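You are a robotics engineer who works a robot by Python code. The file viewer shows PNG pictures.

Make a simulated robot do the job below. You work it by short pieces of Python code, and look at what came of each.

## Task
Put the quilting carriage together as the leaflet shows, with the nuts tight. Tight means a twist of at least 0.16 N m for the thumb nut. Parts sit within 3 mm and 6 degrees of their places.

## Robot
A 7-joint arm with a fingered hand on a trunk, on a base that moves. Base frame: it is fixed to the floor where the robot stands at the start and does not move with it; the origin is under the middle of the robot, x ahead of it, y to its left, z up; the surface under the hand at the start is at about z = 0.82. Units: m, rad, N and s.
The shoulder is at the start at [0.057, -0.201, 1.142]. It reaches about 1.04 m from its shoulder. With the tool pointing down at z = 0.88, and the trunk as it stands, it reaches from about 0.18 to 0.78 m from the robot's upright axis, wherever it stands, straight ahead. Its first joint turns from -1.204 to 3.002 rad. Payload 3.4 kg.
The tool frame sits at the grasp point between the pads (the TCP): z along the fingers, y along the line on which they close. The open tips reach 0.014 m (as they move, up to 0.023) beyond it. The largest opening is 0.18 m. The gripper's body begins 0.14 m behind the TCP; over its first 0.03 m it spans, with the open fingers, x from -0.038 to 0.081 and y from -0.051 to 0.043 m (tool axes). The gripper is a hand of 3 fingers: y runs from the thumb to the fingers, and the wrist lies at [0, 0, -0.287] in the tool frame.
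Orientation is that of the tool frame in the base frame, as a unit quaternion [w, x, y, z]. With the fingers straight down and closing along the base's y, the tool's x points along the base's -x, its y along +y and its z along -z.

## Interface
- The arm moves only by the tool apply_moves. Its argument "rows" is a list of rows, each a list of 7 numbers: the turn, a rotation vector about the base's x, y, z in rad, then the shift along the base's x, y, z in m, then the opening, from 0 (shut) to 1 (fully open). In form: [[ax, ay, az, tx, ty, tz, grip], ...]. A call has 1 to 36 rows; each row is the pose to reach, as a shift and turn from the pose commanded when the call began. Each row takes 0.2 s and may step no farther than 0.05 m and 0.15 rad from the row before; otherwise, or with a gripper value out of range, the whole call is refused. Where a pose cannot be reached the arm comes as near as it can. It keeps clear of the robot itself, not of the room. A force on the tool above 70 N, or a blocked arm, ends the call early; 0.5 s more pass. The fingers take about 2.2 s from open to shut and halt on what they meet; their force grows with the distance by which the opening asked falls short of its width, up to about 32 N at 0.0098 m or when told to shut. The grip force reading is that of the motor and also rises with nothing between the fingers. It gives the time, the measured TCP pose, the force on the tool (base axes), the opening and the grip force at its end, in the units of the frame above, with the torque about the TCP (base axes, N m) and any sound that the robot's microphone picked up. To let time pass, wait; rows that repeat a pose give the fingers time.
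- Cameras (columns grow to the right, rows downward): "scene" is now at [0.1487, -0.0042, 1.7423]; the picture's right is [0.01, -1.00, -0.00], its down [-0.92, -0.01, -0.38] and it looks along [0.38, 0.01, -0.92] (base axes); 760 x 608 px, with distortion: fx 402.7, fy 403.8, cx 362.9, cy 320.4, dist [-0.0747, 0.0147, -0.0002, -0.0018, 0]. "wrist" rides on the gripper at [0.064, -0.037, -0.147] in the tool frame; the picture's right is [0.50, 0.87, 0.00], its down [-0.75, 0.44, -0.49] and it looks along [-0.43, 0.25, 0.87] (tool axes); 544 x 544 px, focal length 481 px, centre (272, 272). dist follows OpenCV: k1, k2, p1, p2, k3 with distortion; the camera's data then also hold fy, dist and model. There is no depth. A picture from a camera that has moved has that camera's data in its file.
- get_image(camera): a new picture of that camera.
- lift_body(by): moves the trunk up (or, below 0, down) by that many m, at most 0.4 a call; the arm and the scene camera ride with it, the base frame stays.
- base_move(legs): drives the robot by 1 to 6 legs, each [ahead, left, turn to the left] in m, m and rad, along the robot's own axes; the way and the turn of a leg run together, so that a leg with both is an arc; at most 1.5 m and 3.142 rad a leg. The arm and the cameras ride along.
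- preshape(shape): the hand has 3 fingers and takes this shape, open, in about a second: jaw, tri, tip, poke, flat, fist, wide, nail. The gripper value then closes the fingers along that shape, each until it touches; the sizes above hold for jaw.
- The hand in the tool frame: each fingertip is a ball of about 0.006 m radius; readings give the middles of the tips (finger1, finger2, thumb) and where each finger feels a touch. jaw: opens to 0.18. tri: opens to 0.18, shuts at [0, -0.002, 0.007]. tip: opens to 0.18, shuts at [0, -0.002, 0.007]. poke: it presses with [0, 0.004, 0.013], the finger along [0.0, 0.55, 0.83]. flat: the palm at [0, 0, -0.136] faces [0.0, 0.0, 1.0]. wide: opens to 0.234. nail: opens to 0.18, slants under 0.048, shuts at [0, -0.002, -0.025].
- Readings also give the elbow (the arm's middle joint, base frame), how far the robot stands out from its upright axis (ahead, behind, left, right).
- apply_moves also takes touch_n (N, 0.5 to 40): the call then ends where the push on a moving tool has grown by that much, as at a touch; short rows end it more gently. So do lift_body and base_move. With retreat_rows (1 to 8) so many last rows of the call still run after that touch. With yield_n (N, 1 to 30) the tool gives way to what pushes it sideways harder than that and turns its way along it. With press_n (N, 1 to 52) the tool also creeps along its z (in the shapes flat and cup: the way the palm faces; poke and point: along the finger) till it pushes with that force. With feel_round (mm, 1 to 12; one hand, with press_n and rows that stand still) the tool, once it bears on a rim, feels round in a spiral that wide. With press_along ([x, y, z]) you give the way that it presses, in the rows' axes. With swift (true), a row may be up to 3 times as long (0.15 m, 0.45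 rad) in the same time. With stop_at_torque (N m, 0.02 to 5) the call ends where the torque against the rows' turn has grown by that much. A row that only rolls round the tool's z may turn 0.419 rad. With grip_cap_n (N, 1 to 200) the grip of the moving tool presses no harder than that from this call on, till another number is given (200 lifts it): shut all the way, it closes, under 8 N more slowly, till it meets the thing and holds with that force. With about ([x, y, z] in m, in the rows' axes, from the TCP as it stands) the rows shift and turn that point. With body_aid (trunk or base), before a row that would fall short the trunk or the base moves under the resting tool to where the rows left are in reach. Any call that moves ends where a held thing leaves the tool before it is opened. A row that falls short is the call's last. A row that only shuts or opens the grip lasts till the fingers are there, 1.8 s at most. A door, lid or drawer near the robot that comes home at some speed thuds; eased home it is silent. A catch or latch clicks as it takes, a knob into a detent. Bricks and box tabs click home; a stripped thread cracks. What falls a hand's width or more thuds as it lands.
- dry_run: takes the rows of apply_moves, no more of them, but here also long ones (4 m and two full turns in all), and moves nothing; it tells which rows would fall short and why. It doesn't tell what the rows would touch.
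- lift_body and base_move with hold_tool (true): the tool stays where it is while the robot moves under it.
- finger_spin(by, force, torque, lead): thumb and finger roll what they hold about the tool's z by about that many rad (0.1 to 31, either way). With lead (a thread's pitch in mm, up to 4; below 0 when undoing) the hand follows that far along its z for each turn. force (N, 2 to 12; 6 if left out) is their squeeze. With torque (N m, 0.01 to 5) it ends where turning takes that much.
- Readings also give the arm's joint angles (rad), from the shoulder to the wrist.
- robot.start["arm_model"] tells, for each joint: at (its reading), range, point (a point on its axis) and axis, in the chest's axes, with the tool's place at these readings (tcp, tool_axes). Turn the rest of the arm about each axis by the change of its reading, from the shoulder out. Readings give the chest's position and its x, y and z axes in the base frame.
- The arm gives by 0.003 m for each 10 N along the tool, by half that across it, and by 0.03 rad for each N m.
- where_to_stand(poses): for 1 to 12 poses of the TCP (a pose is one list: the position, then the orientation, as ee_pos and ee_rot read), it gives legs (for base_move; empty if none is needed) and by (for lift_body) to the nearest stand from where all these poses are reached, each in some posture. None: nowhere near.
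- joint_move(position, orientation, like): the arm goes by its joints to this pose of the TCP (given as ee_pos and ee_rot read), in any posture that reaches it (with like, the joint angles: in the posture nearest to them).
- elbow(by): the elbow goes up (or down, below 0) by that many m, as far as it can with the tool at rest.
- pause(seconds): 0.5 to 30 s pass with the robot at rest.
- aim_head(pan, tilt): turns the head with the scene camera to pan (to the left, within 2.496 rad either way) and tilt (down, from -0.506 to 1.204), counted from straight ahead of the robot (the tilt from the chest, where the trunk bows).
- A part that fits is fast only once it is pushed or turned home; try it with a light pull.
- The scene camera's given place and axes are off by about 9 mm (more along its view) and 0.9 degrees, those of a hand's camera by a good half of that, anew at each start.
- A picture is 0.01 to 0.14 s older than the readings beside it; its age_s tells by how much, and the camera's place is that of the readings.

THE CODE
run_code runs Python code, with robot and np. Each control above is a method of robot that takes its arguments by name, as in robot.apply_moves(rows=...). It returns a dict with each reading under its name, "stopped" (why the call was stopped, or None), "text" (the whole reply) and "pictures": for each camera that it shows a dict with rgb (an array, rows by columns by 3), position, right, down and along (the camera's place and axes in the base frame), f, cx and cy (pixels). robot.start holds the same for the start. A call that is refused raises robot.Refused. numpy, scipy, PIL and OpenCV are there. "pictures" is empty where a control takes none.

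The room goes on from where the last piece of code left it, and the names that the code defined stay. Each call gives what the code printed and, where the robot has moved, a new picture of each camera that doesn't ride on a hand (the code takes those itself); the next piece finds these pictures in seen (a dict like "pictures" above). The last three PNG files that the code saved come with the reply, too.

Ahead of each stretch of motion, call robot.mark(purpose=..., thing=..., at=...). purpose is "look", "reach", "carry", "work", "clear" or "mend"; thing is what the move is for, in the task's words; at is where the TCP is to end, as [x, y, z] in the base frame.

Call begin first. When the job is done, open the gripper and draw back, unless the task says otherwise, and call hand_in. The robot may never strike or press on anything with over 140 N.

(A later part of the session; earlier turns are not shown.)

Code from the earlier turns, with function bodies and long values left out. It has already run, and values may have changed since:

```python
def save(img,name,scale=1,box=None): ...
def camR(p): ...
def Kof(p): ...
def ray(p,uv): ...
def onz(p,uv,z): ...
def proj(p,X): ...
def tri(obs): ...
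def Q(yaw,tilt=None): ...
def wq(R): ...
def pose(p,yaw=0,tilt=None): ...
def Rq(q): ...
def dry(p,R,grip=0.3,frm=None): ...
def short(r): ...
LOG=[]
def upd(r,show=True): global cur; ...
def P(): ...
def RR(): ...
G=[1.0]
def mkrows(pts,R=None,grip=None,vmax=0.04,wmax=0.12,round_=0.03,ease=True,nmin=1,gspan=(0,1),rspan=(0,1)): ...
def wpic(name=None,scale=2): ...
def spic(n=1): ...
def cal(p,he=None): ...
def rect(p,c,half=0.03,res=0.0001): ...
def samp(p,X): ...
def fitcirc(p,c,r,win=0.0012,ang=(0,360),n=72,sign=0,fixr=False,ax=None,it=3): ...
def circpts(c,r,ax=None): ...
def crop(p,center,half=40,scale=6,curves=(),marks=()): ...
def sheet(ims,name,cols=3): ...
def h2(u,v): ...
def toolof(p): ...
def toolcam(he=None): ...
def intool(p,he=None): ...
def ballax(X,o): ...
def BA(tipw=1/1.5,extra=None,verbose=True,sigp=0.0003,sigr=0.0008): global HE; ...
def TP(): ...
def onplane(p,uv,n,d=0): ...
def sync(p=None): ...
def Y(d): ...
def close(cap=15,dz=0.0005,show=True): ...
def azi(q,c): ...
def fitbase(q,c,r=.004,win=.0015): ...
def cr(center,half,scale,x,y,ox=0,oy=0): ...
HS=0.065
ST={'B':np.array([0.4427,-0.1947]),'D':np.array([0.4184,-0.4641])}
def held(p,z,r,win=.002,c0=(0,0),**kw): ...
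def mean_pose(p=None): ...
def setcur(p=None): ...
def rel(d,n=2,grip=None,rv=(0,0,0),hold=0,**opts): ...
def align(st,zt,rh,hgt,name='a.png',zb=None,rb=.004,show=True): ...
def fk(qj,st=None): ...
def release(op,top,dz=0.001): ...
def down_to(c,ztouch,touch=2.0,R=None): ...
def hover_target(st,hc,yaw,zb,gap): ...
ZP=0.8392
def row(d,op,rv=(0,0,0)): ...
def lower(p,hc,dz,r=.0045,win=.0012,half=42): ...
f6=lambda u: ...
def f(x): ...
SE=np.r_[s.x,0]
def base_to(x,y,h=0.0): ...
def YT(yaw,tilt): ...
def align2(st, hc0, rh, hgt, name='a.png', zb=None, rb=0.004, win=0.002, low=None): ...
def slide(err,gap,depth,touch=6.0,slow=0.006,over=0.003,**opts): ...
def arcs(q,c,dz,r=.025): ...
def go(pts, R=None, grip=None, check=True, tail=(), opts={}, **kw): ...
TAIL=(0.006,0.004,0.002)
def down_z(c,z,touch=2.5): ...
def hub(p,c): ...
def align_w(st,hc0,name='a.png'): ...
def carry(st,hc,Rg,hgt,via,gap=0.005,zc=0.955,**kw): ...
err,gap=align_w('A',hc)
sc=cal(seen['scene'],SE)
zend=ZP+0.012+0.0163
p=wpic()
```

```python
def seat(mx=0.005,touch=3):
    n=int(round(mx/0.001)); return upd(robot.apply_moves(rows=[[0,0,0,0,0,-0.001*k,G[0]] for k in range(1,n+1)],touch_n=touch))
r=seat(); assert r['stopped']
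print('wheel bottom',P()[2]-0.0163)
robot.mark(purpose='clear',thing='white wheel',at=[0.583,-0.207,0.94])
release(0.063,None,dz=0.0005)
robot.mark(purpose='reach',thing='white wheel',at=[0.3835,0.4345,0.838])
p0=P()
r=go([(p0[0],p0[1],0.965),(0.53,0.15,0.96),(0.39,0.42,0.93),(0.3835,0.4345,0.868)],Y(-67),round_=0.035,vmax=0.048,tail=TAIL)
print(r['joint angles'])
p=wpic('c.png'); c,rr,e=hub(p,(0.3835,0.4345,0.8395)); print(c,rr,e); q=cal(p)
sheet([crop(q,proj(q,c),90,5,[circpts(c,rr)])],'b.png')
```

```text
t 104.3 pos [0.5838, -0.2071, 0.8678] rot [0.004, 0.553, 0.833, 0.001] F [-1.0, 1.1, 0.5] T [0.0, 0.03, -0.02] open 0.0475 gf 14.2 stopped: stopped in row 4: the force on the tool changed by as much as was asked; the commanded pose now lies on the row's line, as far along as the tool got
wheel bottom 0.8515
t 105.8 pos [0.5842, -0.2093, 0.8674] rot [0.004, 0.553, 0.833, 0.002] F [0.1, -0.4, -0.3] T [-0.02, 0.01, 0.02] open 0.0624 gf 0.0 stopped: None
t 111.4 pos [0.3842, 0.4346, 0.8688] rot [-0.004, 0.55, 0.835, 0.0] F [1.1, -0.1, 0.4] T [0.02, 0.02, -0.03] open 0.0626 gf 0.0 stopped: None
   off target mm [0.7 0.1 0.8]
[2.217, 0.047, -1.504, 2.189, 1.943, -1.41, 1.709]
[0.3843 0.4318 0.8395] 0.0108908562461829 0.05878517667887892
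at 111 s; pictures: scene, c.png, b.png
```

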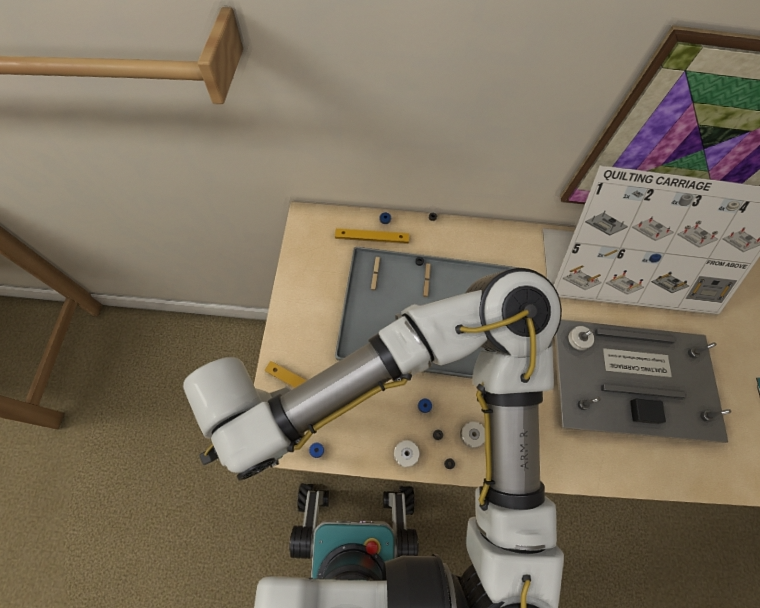

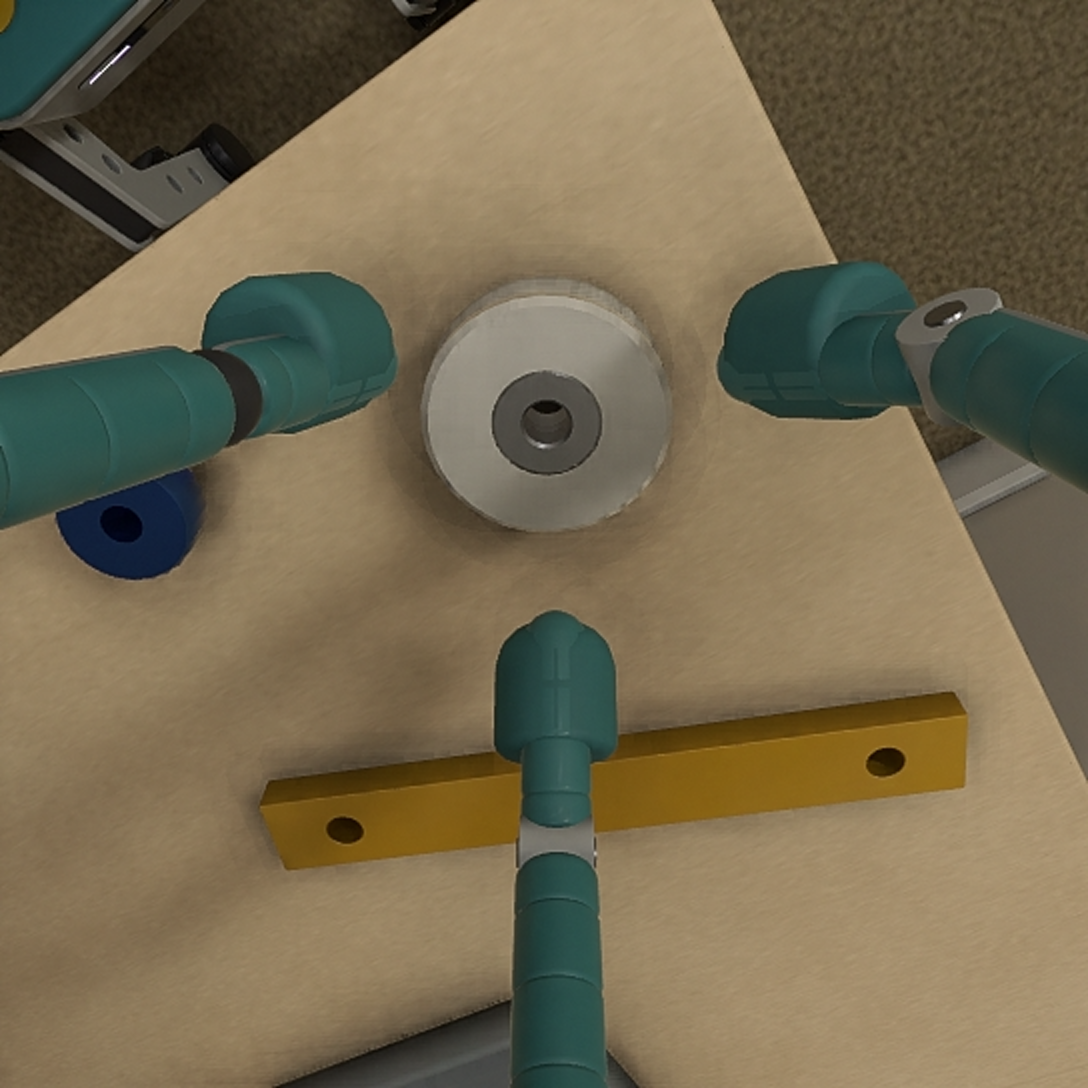

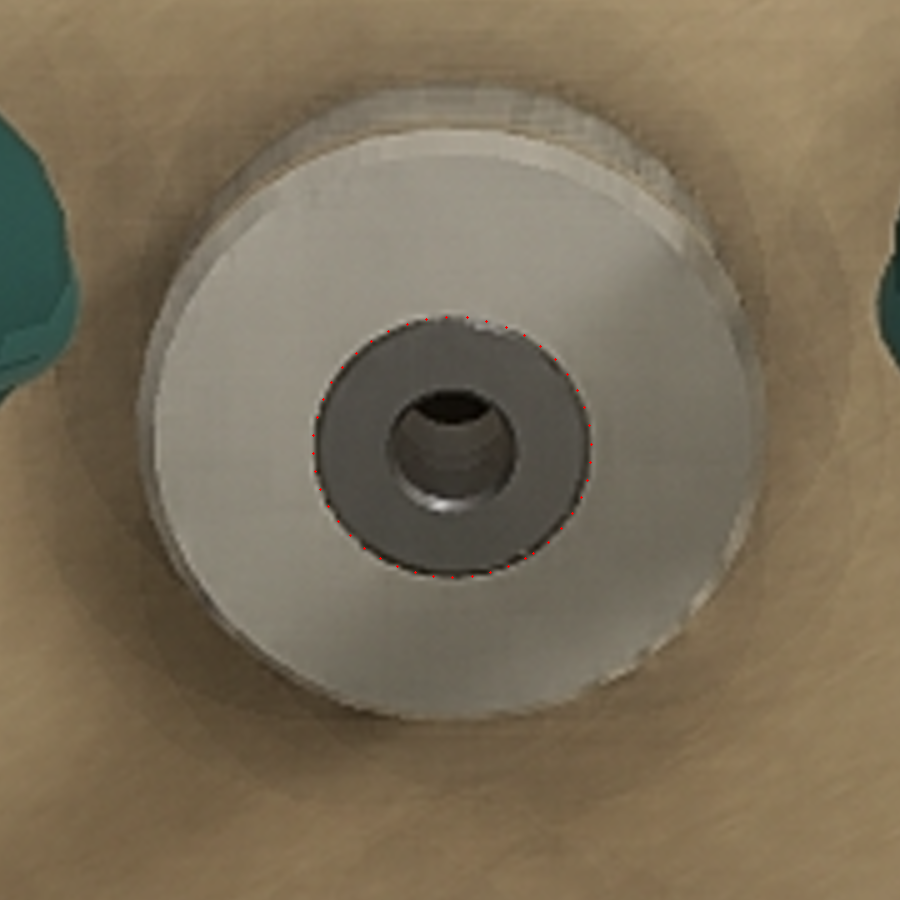

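```python
PID_B1=p['id']
def grab_wheel(c):
    down_z(c,0.8372); close(15,dz=0)
    p=wpic(); t,R=toolof(p); zt=0.839+(t[2]-mean_pose()[2]); c,rr,e=hub(p,np.r_[t[:2],zt]); hc=R.T@(c-t); print('held',hc*1e3,rr,e); setcur(); return hc
hc=grab_wheel(c)
robot.mark(purpose='carry',thing='white wheel',at=[0.443,-0.195,0.868])
r=carry('B',hc,Y(-67),.018,[(0.50,0.28,0.955),(0.53,0.03,0.96)])
err,gap=align_w('B',hc); save(LOG[-1]['rgb'],'c.png',2)
```

```text
t 113.4 pos [0.3831, 0.4331, 0.8364] rot [-0.004, 0.549, 0.836, 0.0] F [-0.2, 0.4, -0.3] T [0.02, 0.0, 0.02] open 0.0626 gf 0.1 stopped: None
t 114.4 pos [0.3832, 0.4329, 0.8361] rot [-0.003, 0.55, 0.835, -0.001] F [-0.2, 0.2, -0.5] T [-0.03, 0.02, 0.01] open 0.0471 gf 14.9 stopped: None
touch [[0.0212, 0.0128, 0.0073], [-0.0218, 0.013, 0.0067], [0.0002, -0.0241, 0.0056]]
tips [[0.0251, 0.0144, 0.0063], [-0.0244, 0.014, 0.0074], [0.0002, -0.028, 0.0065]]
held [ 0.7327 -0.2686 -3.1184] 0.010943119691278551 0.11874511403043823
Traceback (most recent call last):
  File "code51", line 8, in <module>
    r=carry('B',hc,Y(-67),.018,[(0.50,0.28,0.955),(0.53,0.03,0.96)])
  File "code46", line 19, in carry
    return go(pts,Rg,round_=0.04,vmax=0.047,tail=(0.005,0.003,0.002),rspan=(0.1,0.9),**kw)
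  File "code44", line 11, in go
    if 'every row is in reach' not in d['text']: raise Exception(d['text'])
                                                 ^^^^^^^^^^^^^^^^^^^^^^^^^^
Exception: would fall short: row 17, 18, 19, 20, 21 (row 17: joint 1, 6 at its end (1 is at the shoulder); short by 0.026 m and 0.0 rad; another posture of the arm reaches the last pose; with body_aid the robot looks for a place from which the rows are in reach)
fingertips at the last pose, as now bent (base frame): [[0.446, -0.166, 0.918], [0.465, -0.211, 0.918], [0.417, -0.206, 0.918]]
at 114 s; pictures: scene
```

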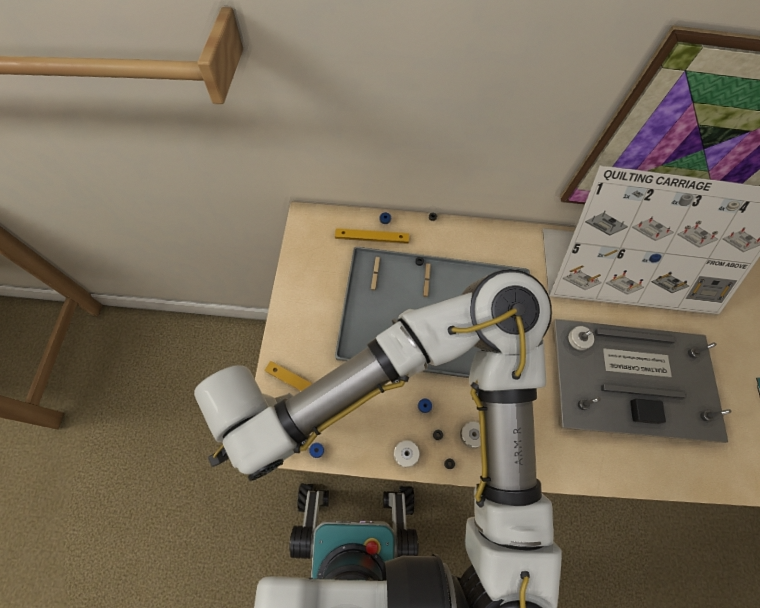

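```python
r=upd(robot.lift_body(by=0.10)); print(r['chest position'],r.get('touch'))
r=go([(0.48,0.32,0.96),(0.553,0.005,0.96)],Y(-67),round_=0.08,vmax=0.047)
r=base_to(-0.08,0.08)
Rg=Y(-67); tg=np.r_[ST['B'],ZP+HS+0.005+.018]-Rg.apply(hc)
r=go([np.r_[tg[:2],0.945],tg],Rg,tail=(0.004,0.003,0.002),vmax=0.02)
err,gap=align_w('B',hc); save(LOG[-1]['rgb'],'c.png',2)
```

```text
t 116.4 pos [0.3824, 0.4342, 0.9366] rot [0.0, 0.55, 0.835, 0.001] F [-0.6, 0.0, -0.7] T [-0.03, 0.0, -0.03] open 0.0472 gf 14.5 stopped: None
[0.0699, 0.2735, 1.1567] [[0.0223, 0.0134, 0.0072], [-0.02, 0.0128, 0.0068], [-0.0005, -0.0244, 0.006]]
t 119.3 pos [0.5542, 0.0025, 0.961] rot [-0.004, 0.552, 0.834, -0.001] F [0.4, 0.2, -0.7] T [-0.02, -0.03, 0.02] open 0.0472 gf 14.6 stopped: None
   off target mm [ 1.2 -2.5  1. ]
t 121.7 pos [0.4433, -0.1967, 0.961] rot [-0.003, 0.552, 0.834, -0.001] F [-0.2, 0.9, -1.4] T [0.0, 0.02, 0.0] open 0.0474 gf 14.2 stopped: None
[-0.0774, 0.0714, -0.01] [-0.0429, 0.0686, 1.1572]
t 123.0 pos [0.4446, -0.1972, 0.9239] rot [0.001, 0.552, 0.834, 0.0] F [0.0, -0.5, -0.9] T [-0.02, 0.0, 0.0] open 0.0477 gf 15.0 stopped: None
   off target mm [ 1.3665 -1.9305 -0.1816]
tcp [ 0.445  -0.1955  0.923 ] hole [ 0.4948  0.7098 -3.1187] 10.96 0.15 spacer [ 0.4429 -0.1943  0.8397] 0.07 gap mm 3.9 err vis [-2.4761  0.4547] err map [-2.5378  0.8911]
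at 123 s; pictures: scene, a.png, c.png
```

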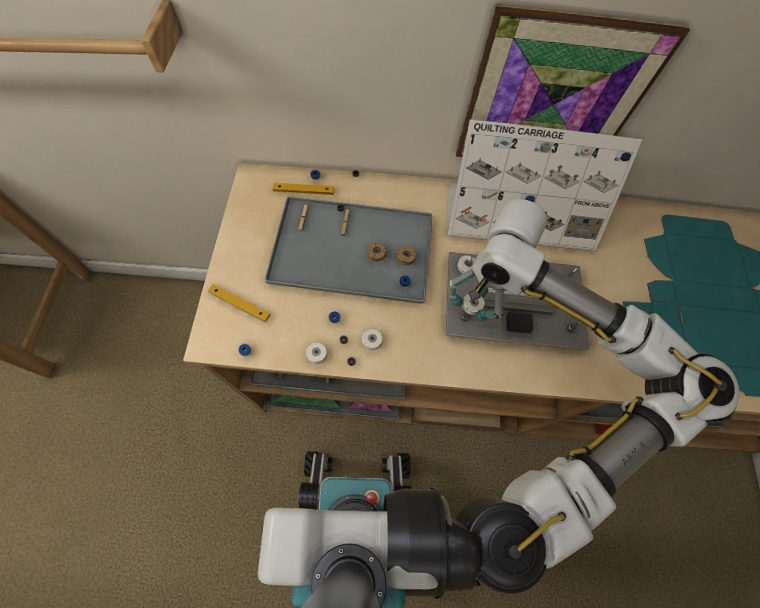

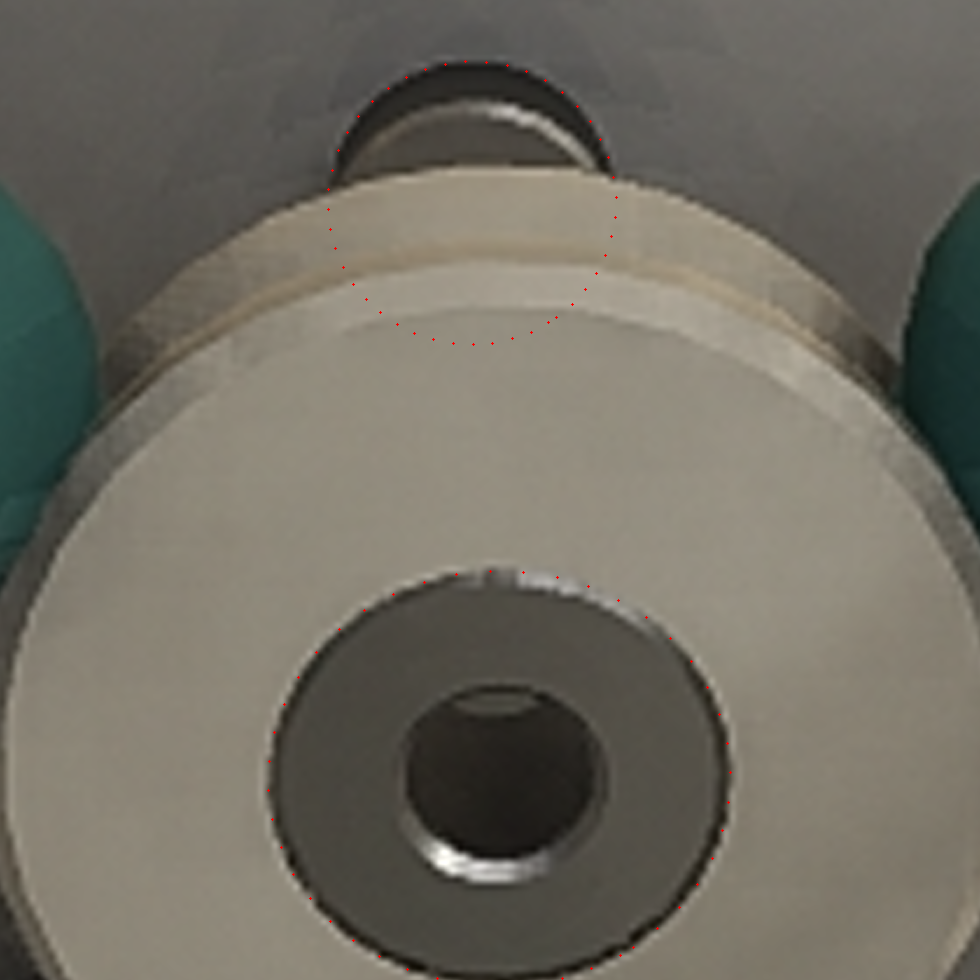

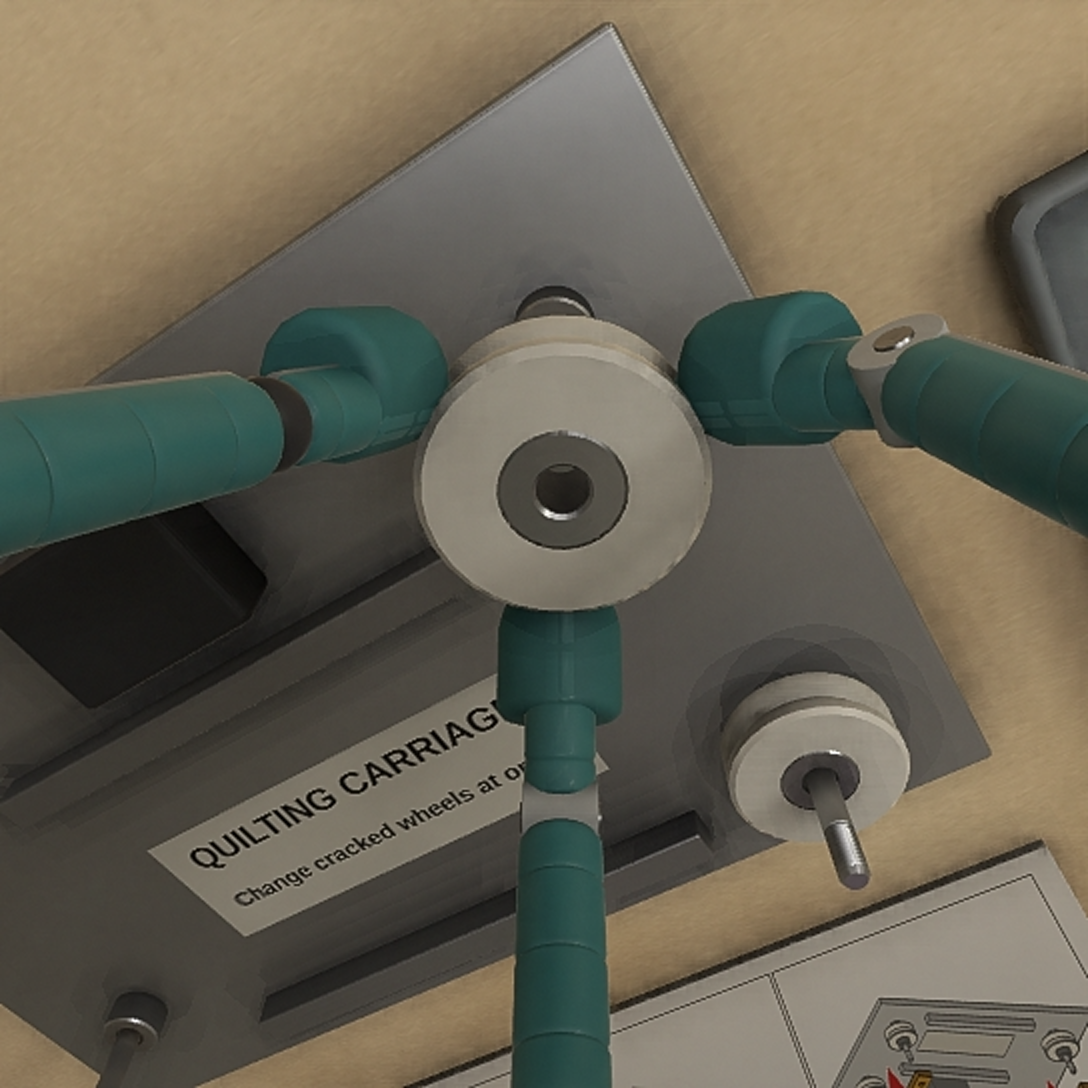

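```python
def align_w(st,hc0,name='a.png'):
    p=wpic(); q=cal(p); t,R=toolof(p)
    h,rr,e1=hub(p,t+R@hc0); part=h-[0,0,.018]
    c0=np.r_[ST[st],ZP+0.0005]; a=azi(q,c0)
    c,r_,e=fitcirc(q,c0,.010,win=.002,ang=(a-45,a+45),n=30,fixr=True)
    ev=(c-part)[:2]; em=ST[st]-part[:2]-(mean_pose()-t)[:2]
    print('tcp',t,'hole',R.T@(h-t)*1e3,round(rr*1e3,2),round(e1,2),'spacer',c,round(e,2),'gap mm',round((part[2]-ZP-HS)*1e3,1),'err vis',ev*1e3,'err map',em*1e3)
    sheet([crop(q,proj(q,part+[0,0,-.02]),70,5,[circpts(c,r_),circpts(h,rr)])],name)
    return (ev+em)/2,part[2]-ZP-HS+(mean_pose()-t)[2]
r=rel((-0.0024,0.0007,-0.001),2)
err,gap=align_w('B',hc)
if np.linalg.norm(err)<0.0015:
    d=slide(err,gap,HS-0.012,touch=10,over=0.002)
    p=wpic(); sheet([crop(p,(275,250),110,4)],'b.png')
```

```text
t 124.0 pos [0.4409, -0.1958, 0.923] rot [0.0, 0.552, 0.834, 0.001] F [0.2, 0.2, -1.0] T [-0.03, 0.0, 0.01] open 0.0477 gf 15.0 stopped: None
tcp [ 0.4408 -0.1948  0.9236] hole [ 0.4935  0.715  -3.1171] 10.95 0.14 spacer [ 0.4418 -0.1948  0.8397] 0.07 gap mm 4.5 err vis [ 0.5411 -0.66  ] err map [ 1.3674 -0.1078]
t 126.5 pos [0.442, -0.1952, 0.8997] rot [0.0, 0.552, 0.834, 0.001] F [-0.8, 0.5, -0.2] T [-0.01, -0.04, 0.03] open 0.0478 gf 14.9 stopped: stopped in row 10: the force on the tool changed by as much as was asked; the commanded pose now lies on the row's line, as far along as the tool got
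sank mm 23.6 expected 57.2
at 127 s; pictures: scene, a.png, b.png
```

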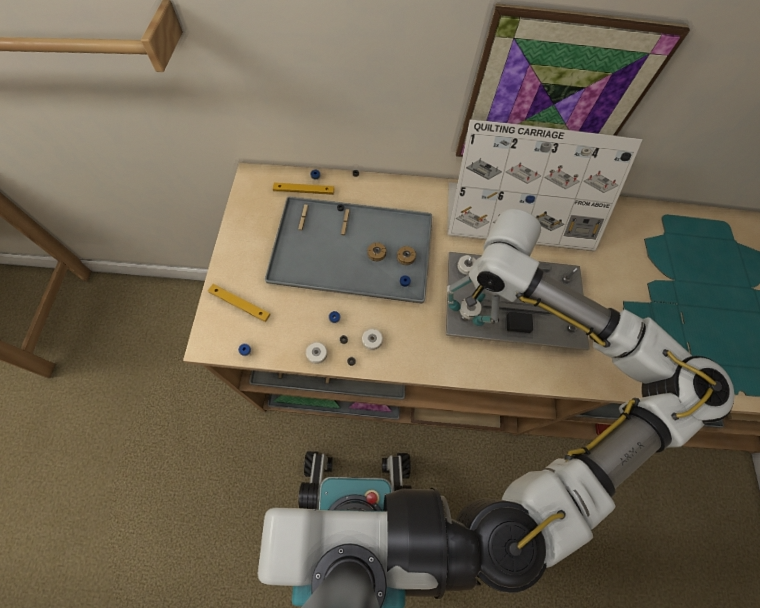

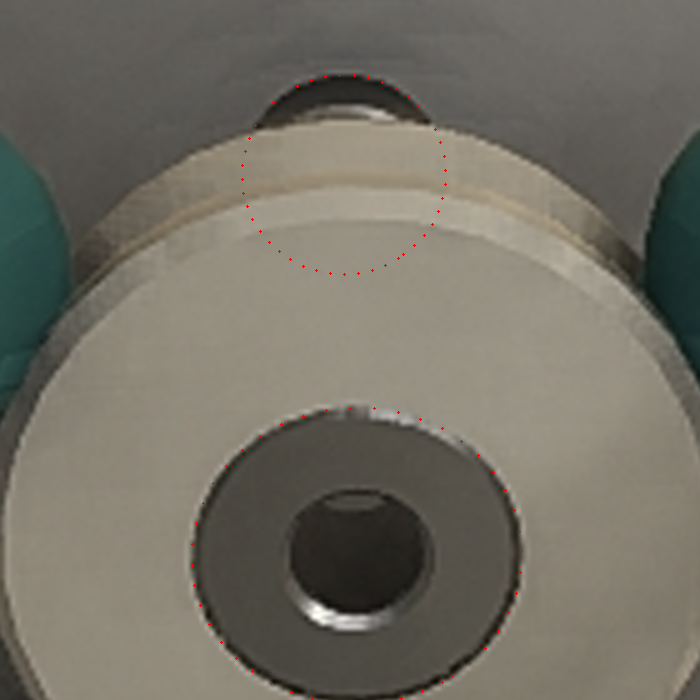

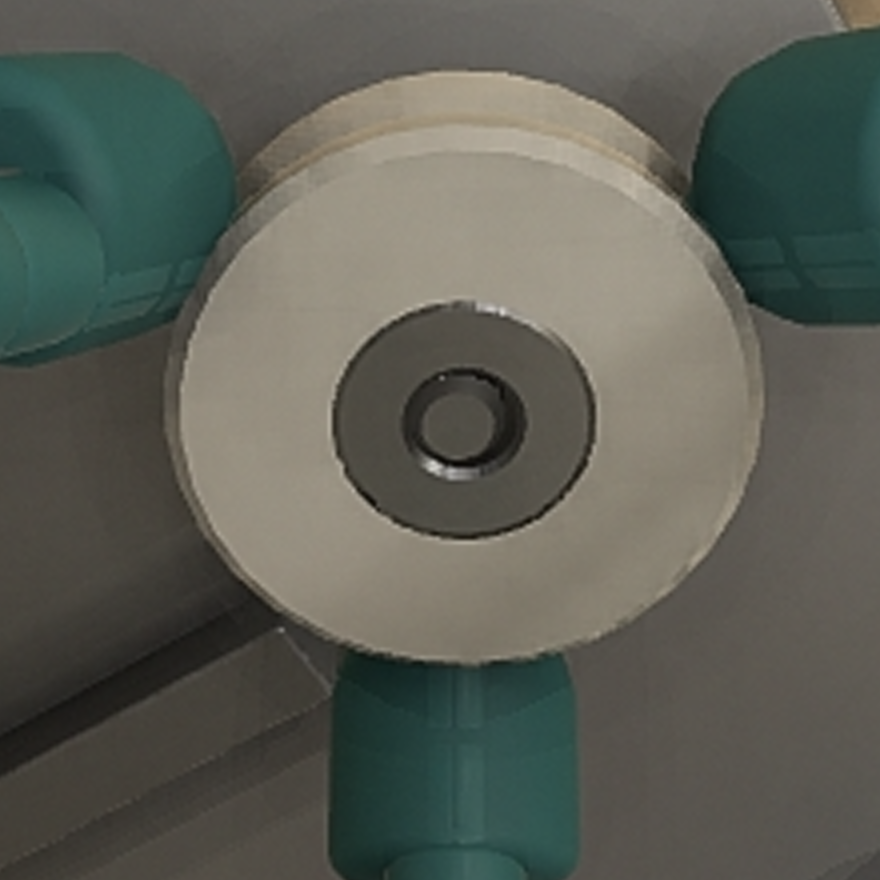

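```python
zend=0.8515+0.018+hc[2]
d=slide(np.array([-0.0003,-0.0003]),0,mean_pose()[2]-zend,slow=0.0,touch=6,over=0.003)
p=wpic(); sheet([crop(p,(275,250),110,4)],'a.png')
if abs(d)<0.0025:
    robot.mark(purpose='clear',thing='white wheel',at=[0.443,-0.195,0.94])
    release(0.063,None,dz=0.0005)
    robot.mark(purpose='reach',thing='white wheel',at=[0.3835,0.037,0.8372])
    p0=P()
    r=go([(p0[0],p0[1],0.955),(0.39,0.02,0.94),(0.3835,0.0365,0.868)],Y(-67),round_=0.03,vmax=0.045,tail=TAIL)
    p=wpic('c.png'); c,rr,e=hub(p,(0.3835,0.0365,0.839)); print(c,rr,e)
```

```text
t 128.9 pos [0.441, -0.1963, 0.8647] rot [0.0, 0.552, 0.834, 0.001] F [0.2, 0.9, 0.4] T [0.03, 0.01, -0.03] open 0.0475 gf 15.0 stopped: None
sank mm 35.8 expected 34.1
t 130.2 pos [0.4398, -0.1967, 0.8646] rot [0.0, 0.552, 0.834, 0.001] F [0.1, 0.2, -0.3] T [-0.02, 0.06, 0.03] open 0.0639 gf 0.0 stopped: None
t 133.2 pos [0.3854, 0.0373, 0.8697] rot [0.001, 0.552, 0.834, -0.002] F [0.8, -0.2, -0.7] T [-0.02, 0.03, 0.06] open 0.0642 gf 0.0 stopped: None
   off target mm [1.9 0.8 1.7]
[0.3841 0.0379 0.839 ] 0.010892463966164508 0.057333648539799276
at 133 s; pictures: scene, a.png, c.png
```

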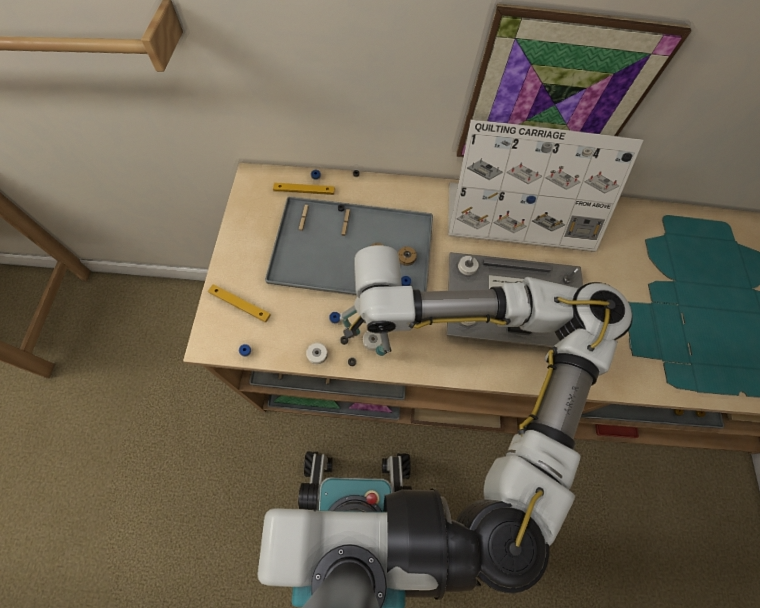

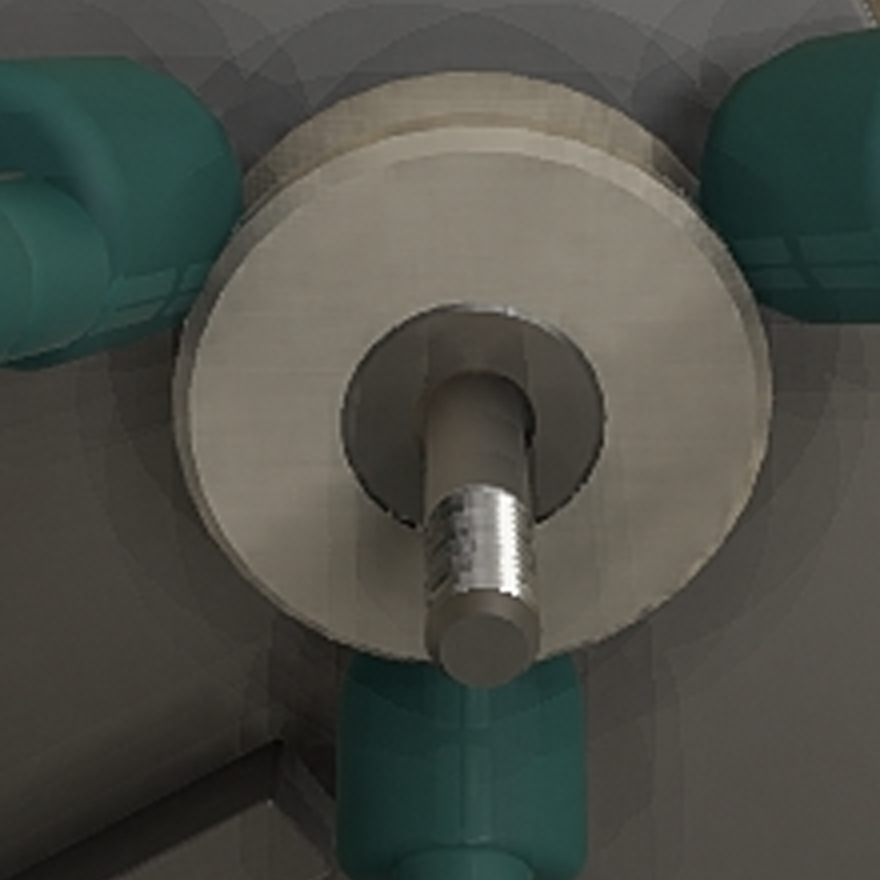

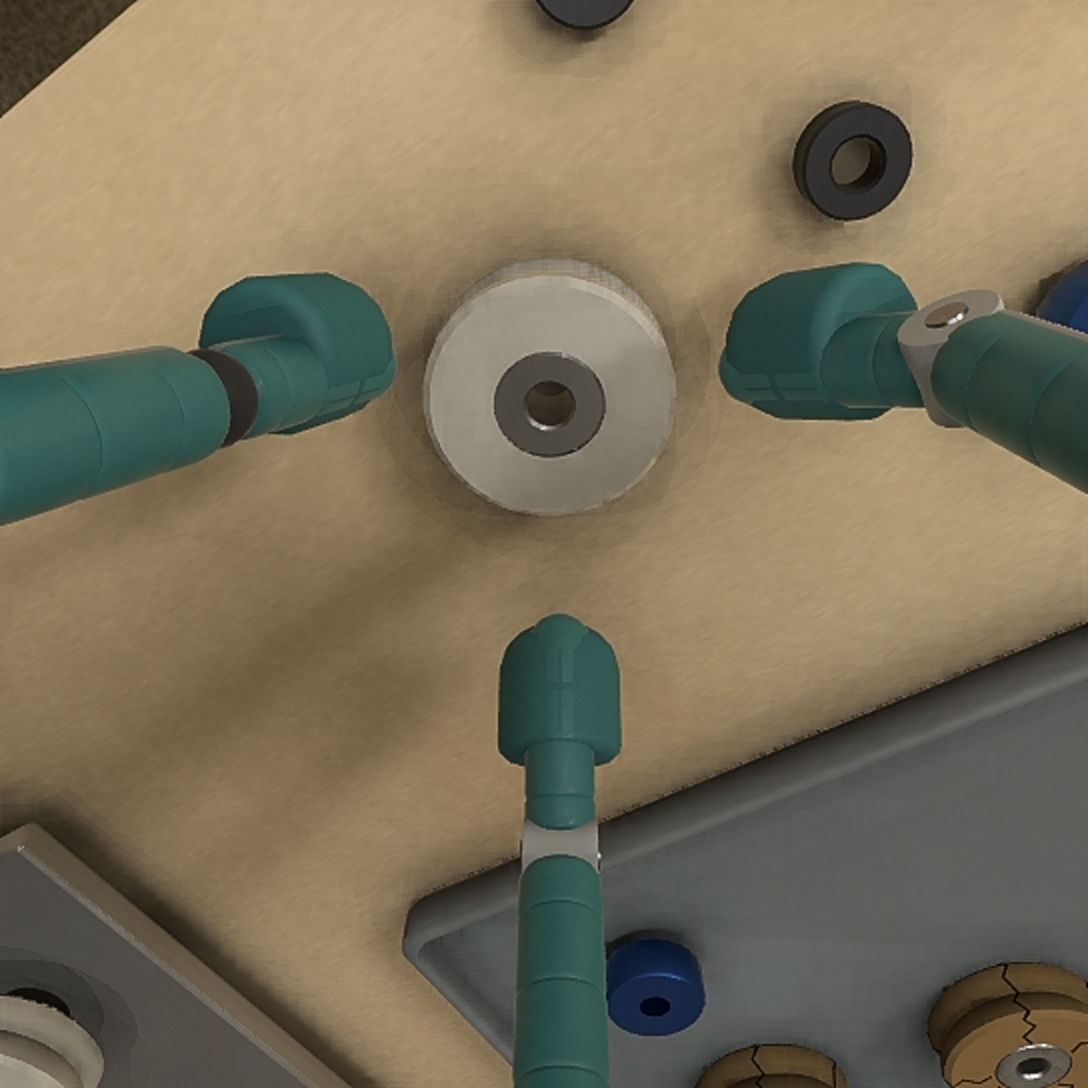

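```python
q=cal(p); BK1,r_,e=fitcirc(q,onz(q,h2(858,163),.830),.0047); print('bk1',BK1,r_,e); PID_K1=p['id']
hc=grab_wheel(c)
robot.mark(purpose='carry',thing='white wheel',at=[0.558,-0.477,0.868])
r=carry('C',hc,Y(-67),.018,[(0.42,-0.07,0.955)])
err,gap=align_w('C',hc); save(LOG[-1]['rgb'],'c.png',2)
```

```text
bk1 [0.3834 0.1082 0.83  ] 0.00488431941447868 0.2053112646954238
t 135.2 pos [0.3821, 0.0377, 0.8384] rot [0.001, 0.552, 0.834, -0.002] F [0.3, -0.1, -0.9] T [0.0, 0.01, 0.04] open 0.0642 gf 0.0 stopped: None
t 136.3 pos [0.3824, 0.0375, 0.8379] rot [0.001, 0.552, 0.834, -0.002] F [0.3, -0.6, 0.2] T [0.01, -0.02, 0.02] open 0.0487 gf 15.5 stopped: None
touch [[0.021, 0.0134, 0.006], [-0.0205, 0.0129, 0.0063], [0.0009, -0.0249, 0.0058]]
tips [[0.0239, 0.0149, 0.0058], [-0.0239, 0.0145, 0.0061], [-0.0006, -0.0278, 0.006]]
held [ 0.379   0.1939 -0.9797] 0.01096636087475177 0.19617405086290368
t 141.2 pos [0.5578, -0.4765, 0.9261] rot [0.0, 0.552, 0.834, 0.0] F [-0.1, 0.2, -0.8] T [0.02, 0.0, 0.0] open 0.0487 gf 15.4 stopped: None
   off target mm [ 0.2304  0.9246 -0.1203]
tcp [ 0.5578 -0.4765  0.9264] hole [ 0.6033  0.1364 -0.9791] 10.97 0.16 spacer [ 0.5576 -0.4782  0.8397] 0.81 gap mm 5.2 err vis [-0.1084 -2.225 ] err map [-0.0913 -1.0904]
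at 141 s; pictures: scene, a.png, c.png
```

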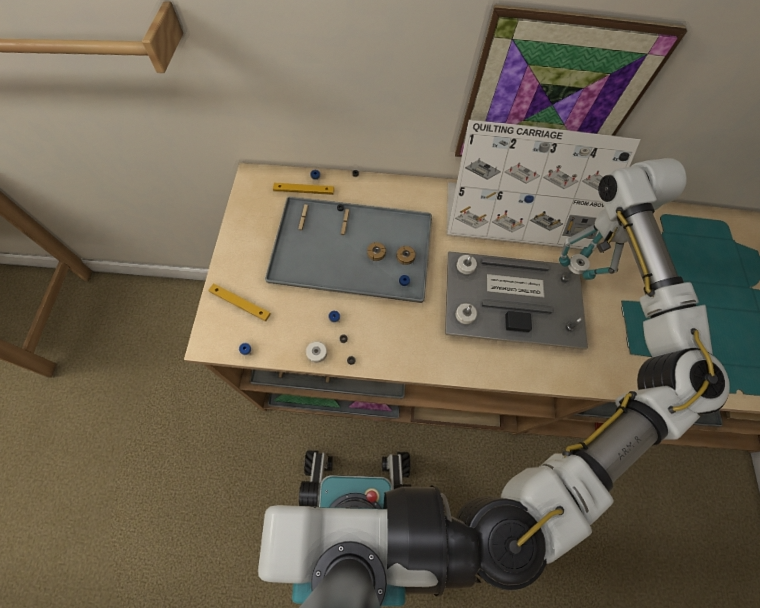

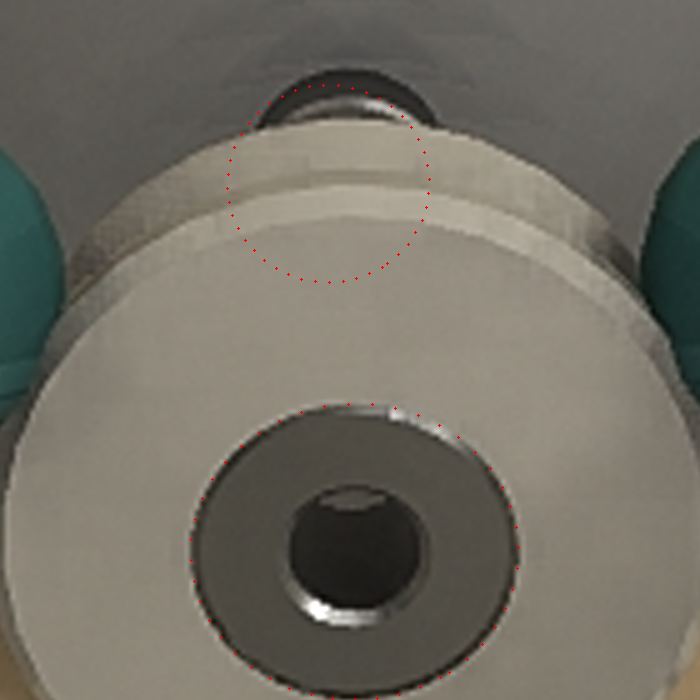

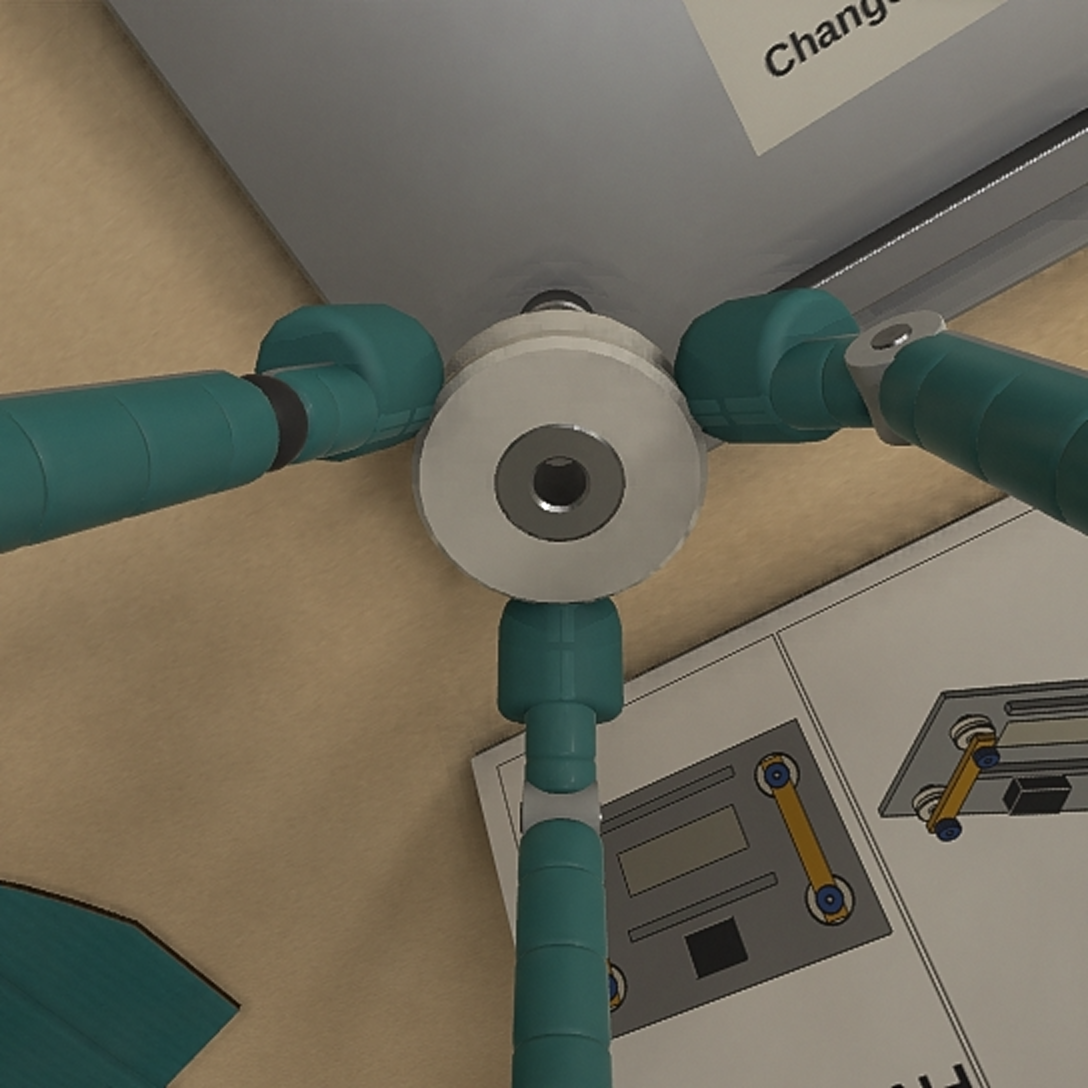

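```python
def align_w(st,hc0,name='a.png'):
    p=wpic(); q=cal(p); t,R=toolof(p)
    h,rr,e1=hub(p,t+R@hc0); part=h-[0,0,.018]
    c0=np.r_[ST[st],ZP+0.0005]; a=azi(q,c0)
    best=None
    for s_ in (0,0.001,0.002):
        cc=c0+s_*np.array([np.cos(np.radians(a)),np.sin(np.radians(a)),0])
        f_=fitcirc(q,cc,.010,win=.0012,ang=(a-42,a+42),n=30,fixr=True,sign=1)
        if best is None or f_[2]<best[2]: best=f_
    c,r_,e=best
    ev=(c-part)[:2]; em=ST[st]-part[:2]-(mean_pose()-t)[:2]
    print('tcp',t,'hole',R.T@(h-t)*1e3,round(rr*1e3,2),round(e1,2),'spacer',c,round(e,2),'gap mm',round((part[2]-ZP-HS)*1e3,1),'err vis',ev*1e3,'err map',em*1e3)
    sheet([crop(q,proj(q,part+[0,0,-.02]),70,5,[circpts(c,r_),circpts(h,rr)])],name)
    return (ev+em)/2,part[2]-ZP-HS+(mean_pose()-t)[2]
def slide(err,gap,depth,touch=8.0,slow=0.021,over=0.003,step=0.0025,**opts):
    zs=[0.0005] if np.linalg.norm(err)>0.0012 else []
    tot=gap+depth+over
    zs+=list(np.arange(step,min(gap+slow,tot-0.006),step)); z=zs[-1] if zs else 0
    n=int(np.ceil((tot-z-0.006)/0.005))
    if n>0: zs+=list(np.linspace(z,tot-0.006,n+1)[1:]); z=zs[-1]
    n=max(1,int(np.ceil((tot-z)/0.002-1e-6))); zs+=list(np.linspace(z,tot,n+1)[1:])
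    rows=[[0,0,0,float(err[0]),float(err[1]),-float(z),G[0]] for z in zs]
    z0=mean_pose()[2]; r=robot.apply_moves(rows=rows,touch_n=touch,**opts); upd(r); sank=z0-P()[2]; print('sank mm',round(sank*1e3,1),'expected',round((gap+depth)*1e3,1)); return sank-(gap+depth)
err,gap=align_w('C',hc)
if np.linalg.norm(err)<0.0015:
    d=slide(err,gap,HS-0.012,touch=10)
    p=wpic(); sheet([crop(p,(275,250),110,4)],'b.png')
```

```text
tcp [ 0.5578 -0.4765  0.9264] hole [ 0.6022  0.1375 -0.9791] 10.97 0.14 spacer [ 0.5575 -0.4756  0.8397] 0.05 gap mm 5.2 err vis [-0.21    0.3079] err map [-0.0927 -1.0898]
t 144.2 pos [0.5571, -0.4776, 0.9025] rot [-0.002, 0.552, 0.834, 0.001] F [-1.0, 1.1, 0.2] T [-0.02, 0.02, 0.0] open 0.0482 gf 15.1 stopped: stopped in row 13: the force on the tool changed by as much as was asked; the commanded pose now lies on the row's line, as far along as the tool got
sank mm 23.8 expected 58.0
at 144 s; pictures: scene, a.png, b.png
```

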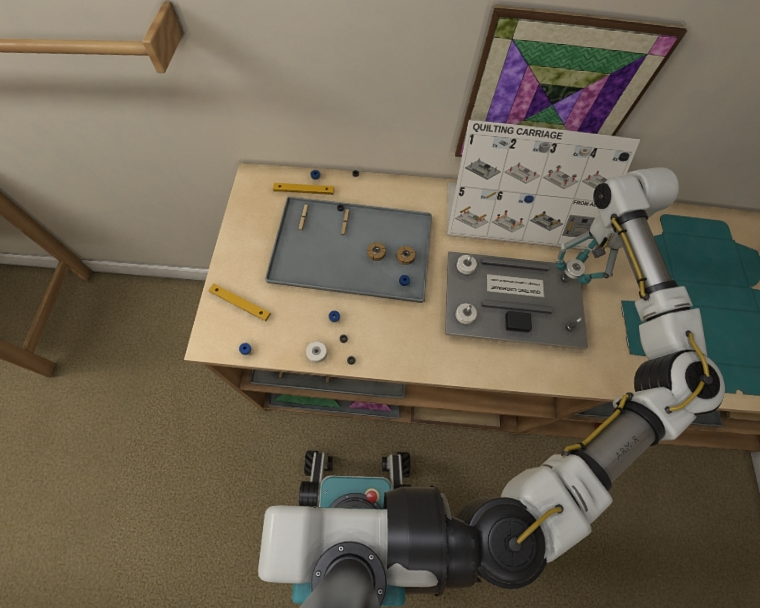

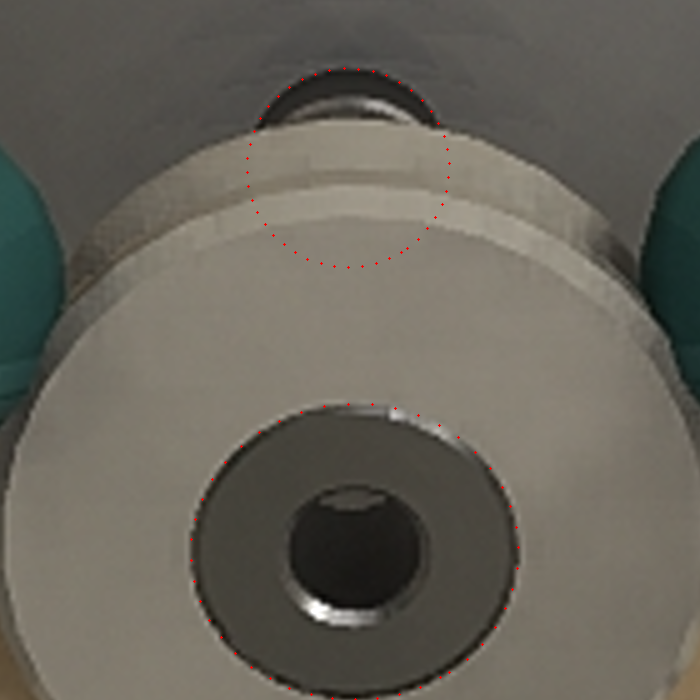

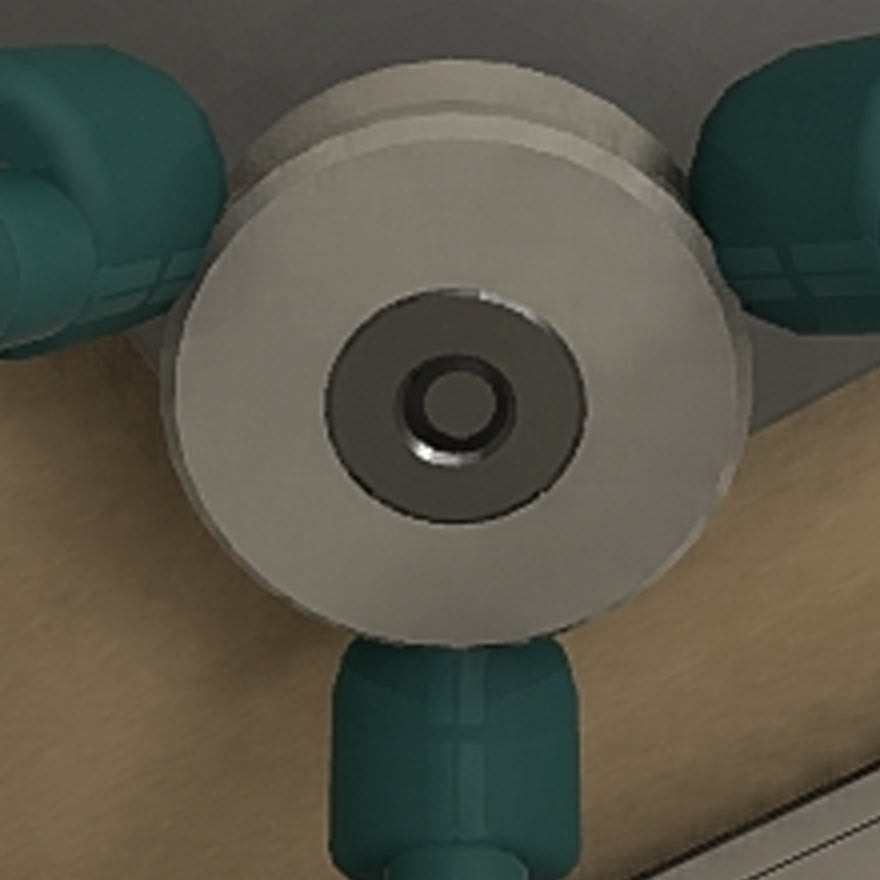

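```python
zend=0.8510+0.018+hc[2]
d=slide(np.array([0.0,0.0004]),0,mean_pose()[2]-zend,slow=0.0,touch=6,over=0.003)
if abs(d)<0.003:
    robot.mark(purpose='clear',thing='white wheel',at=[0.558,-0.477,0.94])
    release(0.062,None,dz=0.0005)
    robot.mark(purpose='reach',thing='white wheel',at=[0.3456,0.172,0.8372])
    p0=P()
    r=go([(p0[0],p0[1],0.96),(0.42,-0.06,0.96),(0.348,0.16,0.93),(0.3456,0.172,0.868)],Y(-50),round_=0.03,vmax=0.048,tail=TAIL,rspan=(0.15,0.9))
    p=wpic('c.png'); c,rr,e=hub(p,(0.3456,0.172,0.839)); print(c,rr,e)
```

```text
t 146.6 pos [0.5569, -0.4759, 0.8668] rot [-0.001, 0.552, 0.834, 0.001] F [-0.2, -2.2, 4.8] T [-0.04, 0.02, 0.01] open 0.0479 gf 14.8 stopped: None
sank mm 35.9 expected 34.6
t 148.7 pos [0.5587, -0.4773, 0.866] rot [-0.002, 0.552, 0.834, 0.001] F [-0.3, 0.7, -0.1] T [0.0, -0.01, -0.02] open 0.0607 gf 0.0 stopped: None
t 154.1 pos [0.3448, 0.1709, 0.8684] rot [0.001, 0.423, 0.906, 0.0] F [-0.8, 0.2, 0.7] T [0.02, 0.02, -0.02] open 0.0607 gf 0.0 stopped: None
   off target mm [-0.8 -1.1  0.4]
[0.3448 0.1727 0.839 ] 0.010864799075262473 0.05508318709303933
at 154 s; pictures: scene, c.png
```

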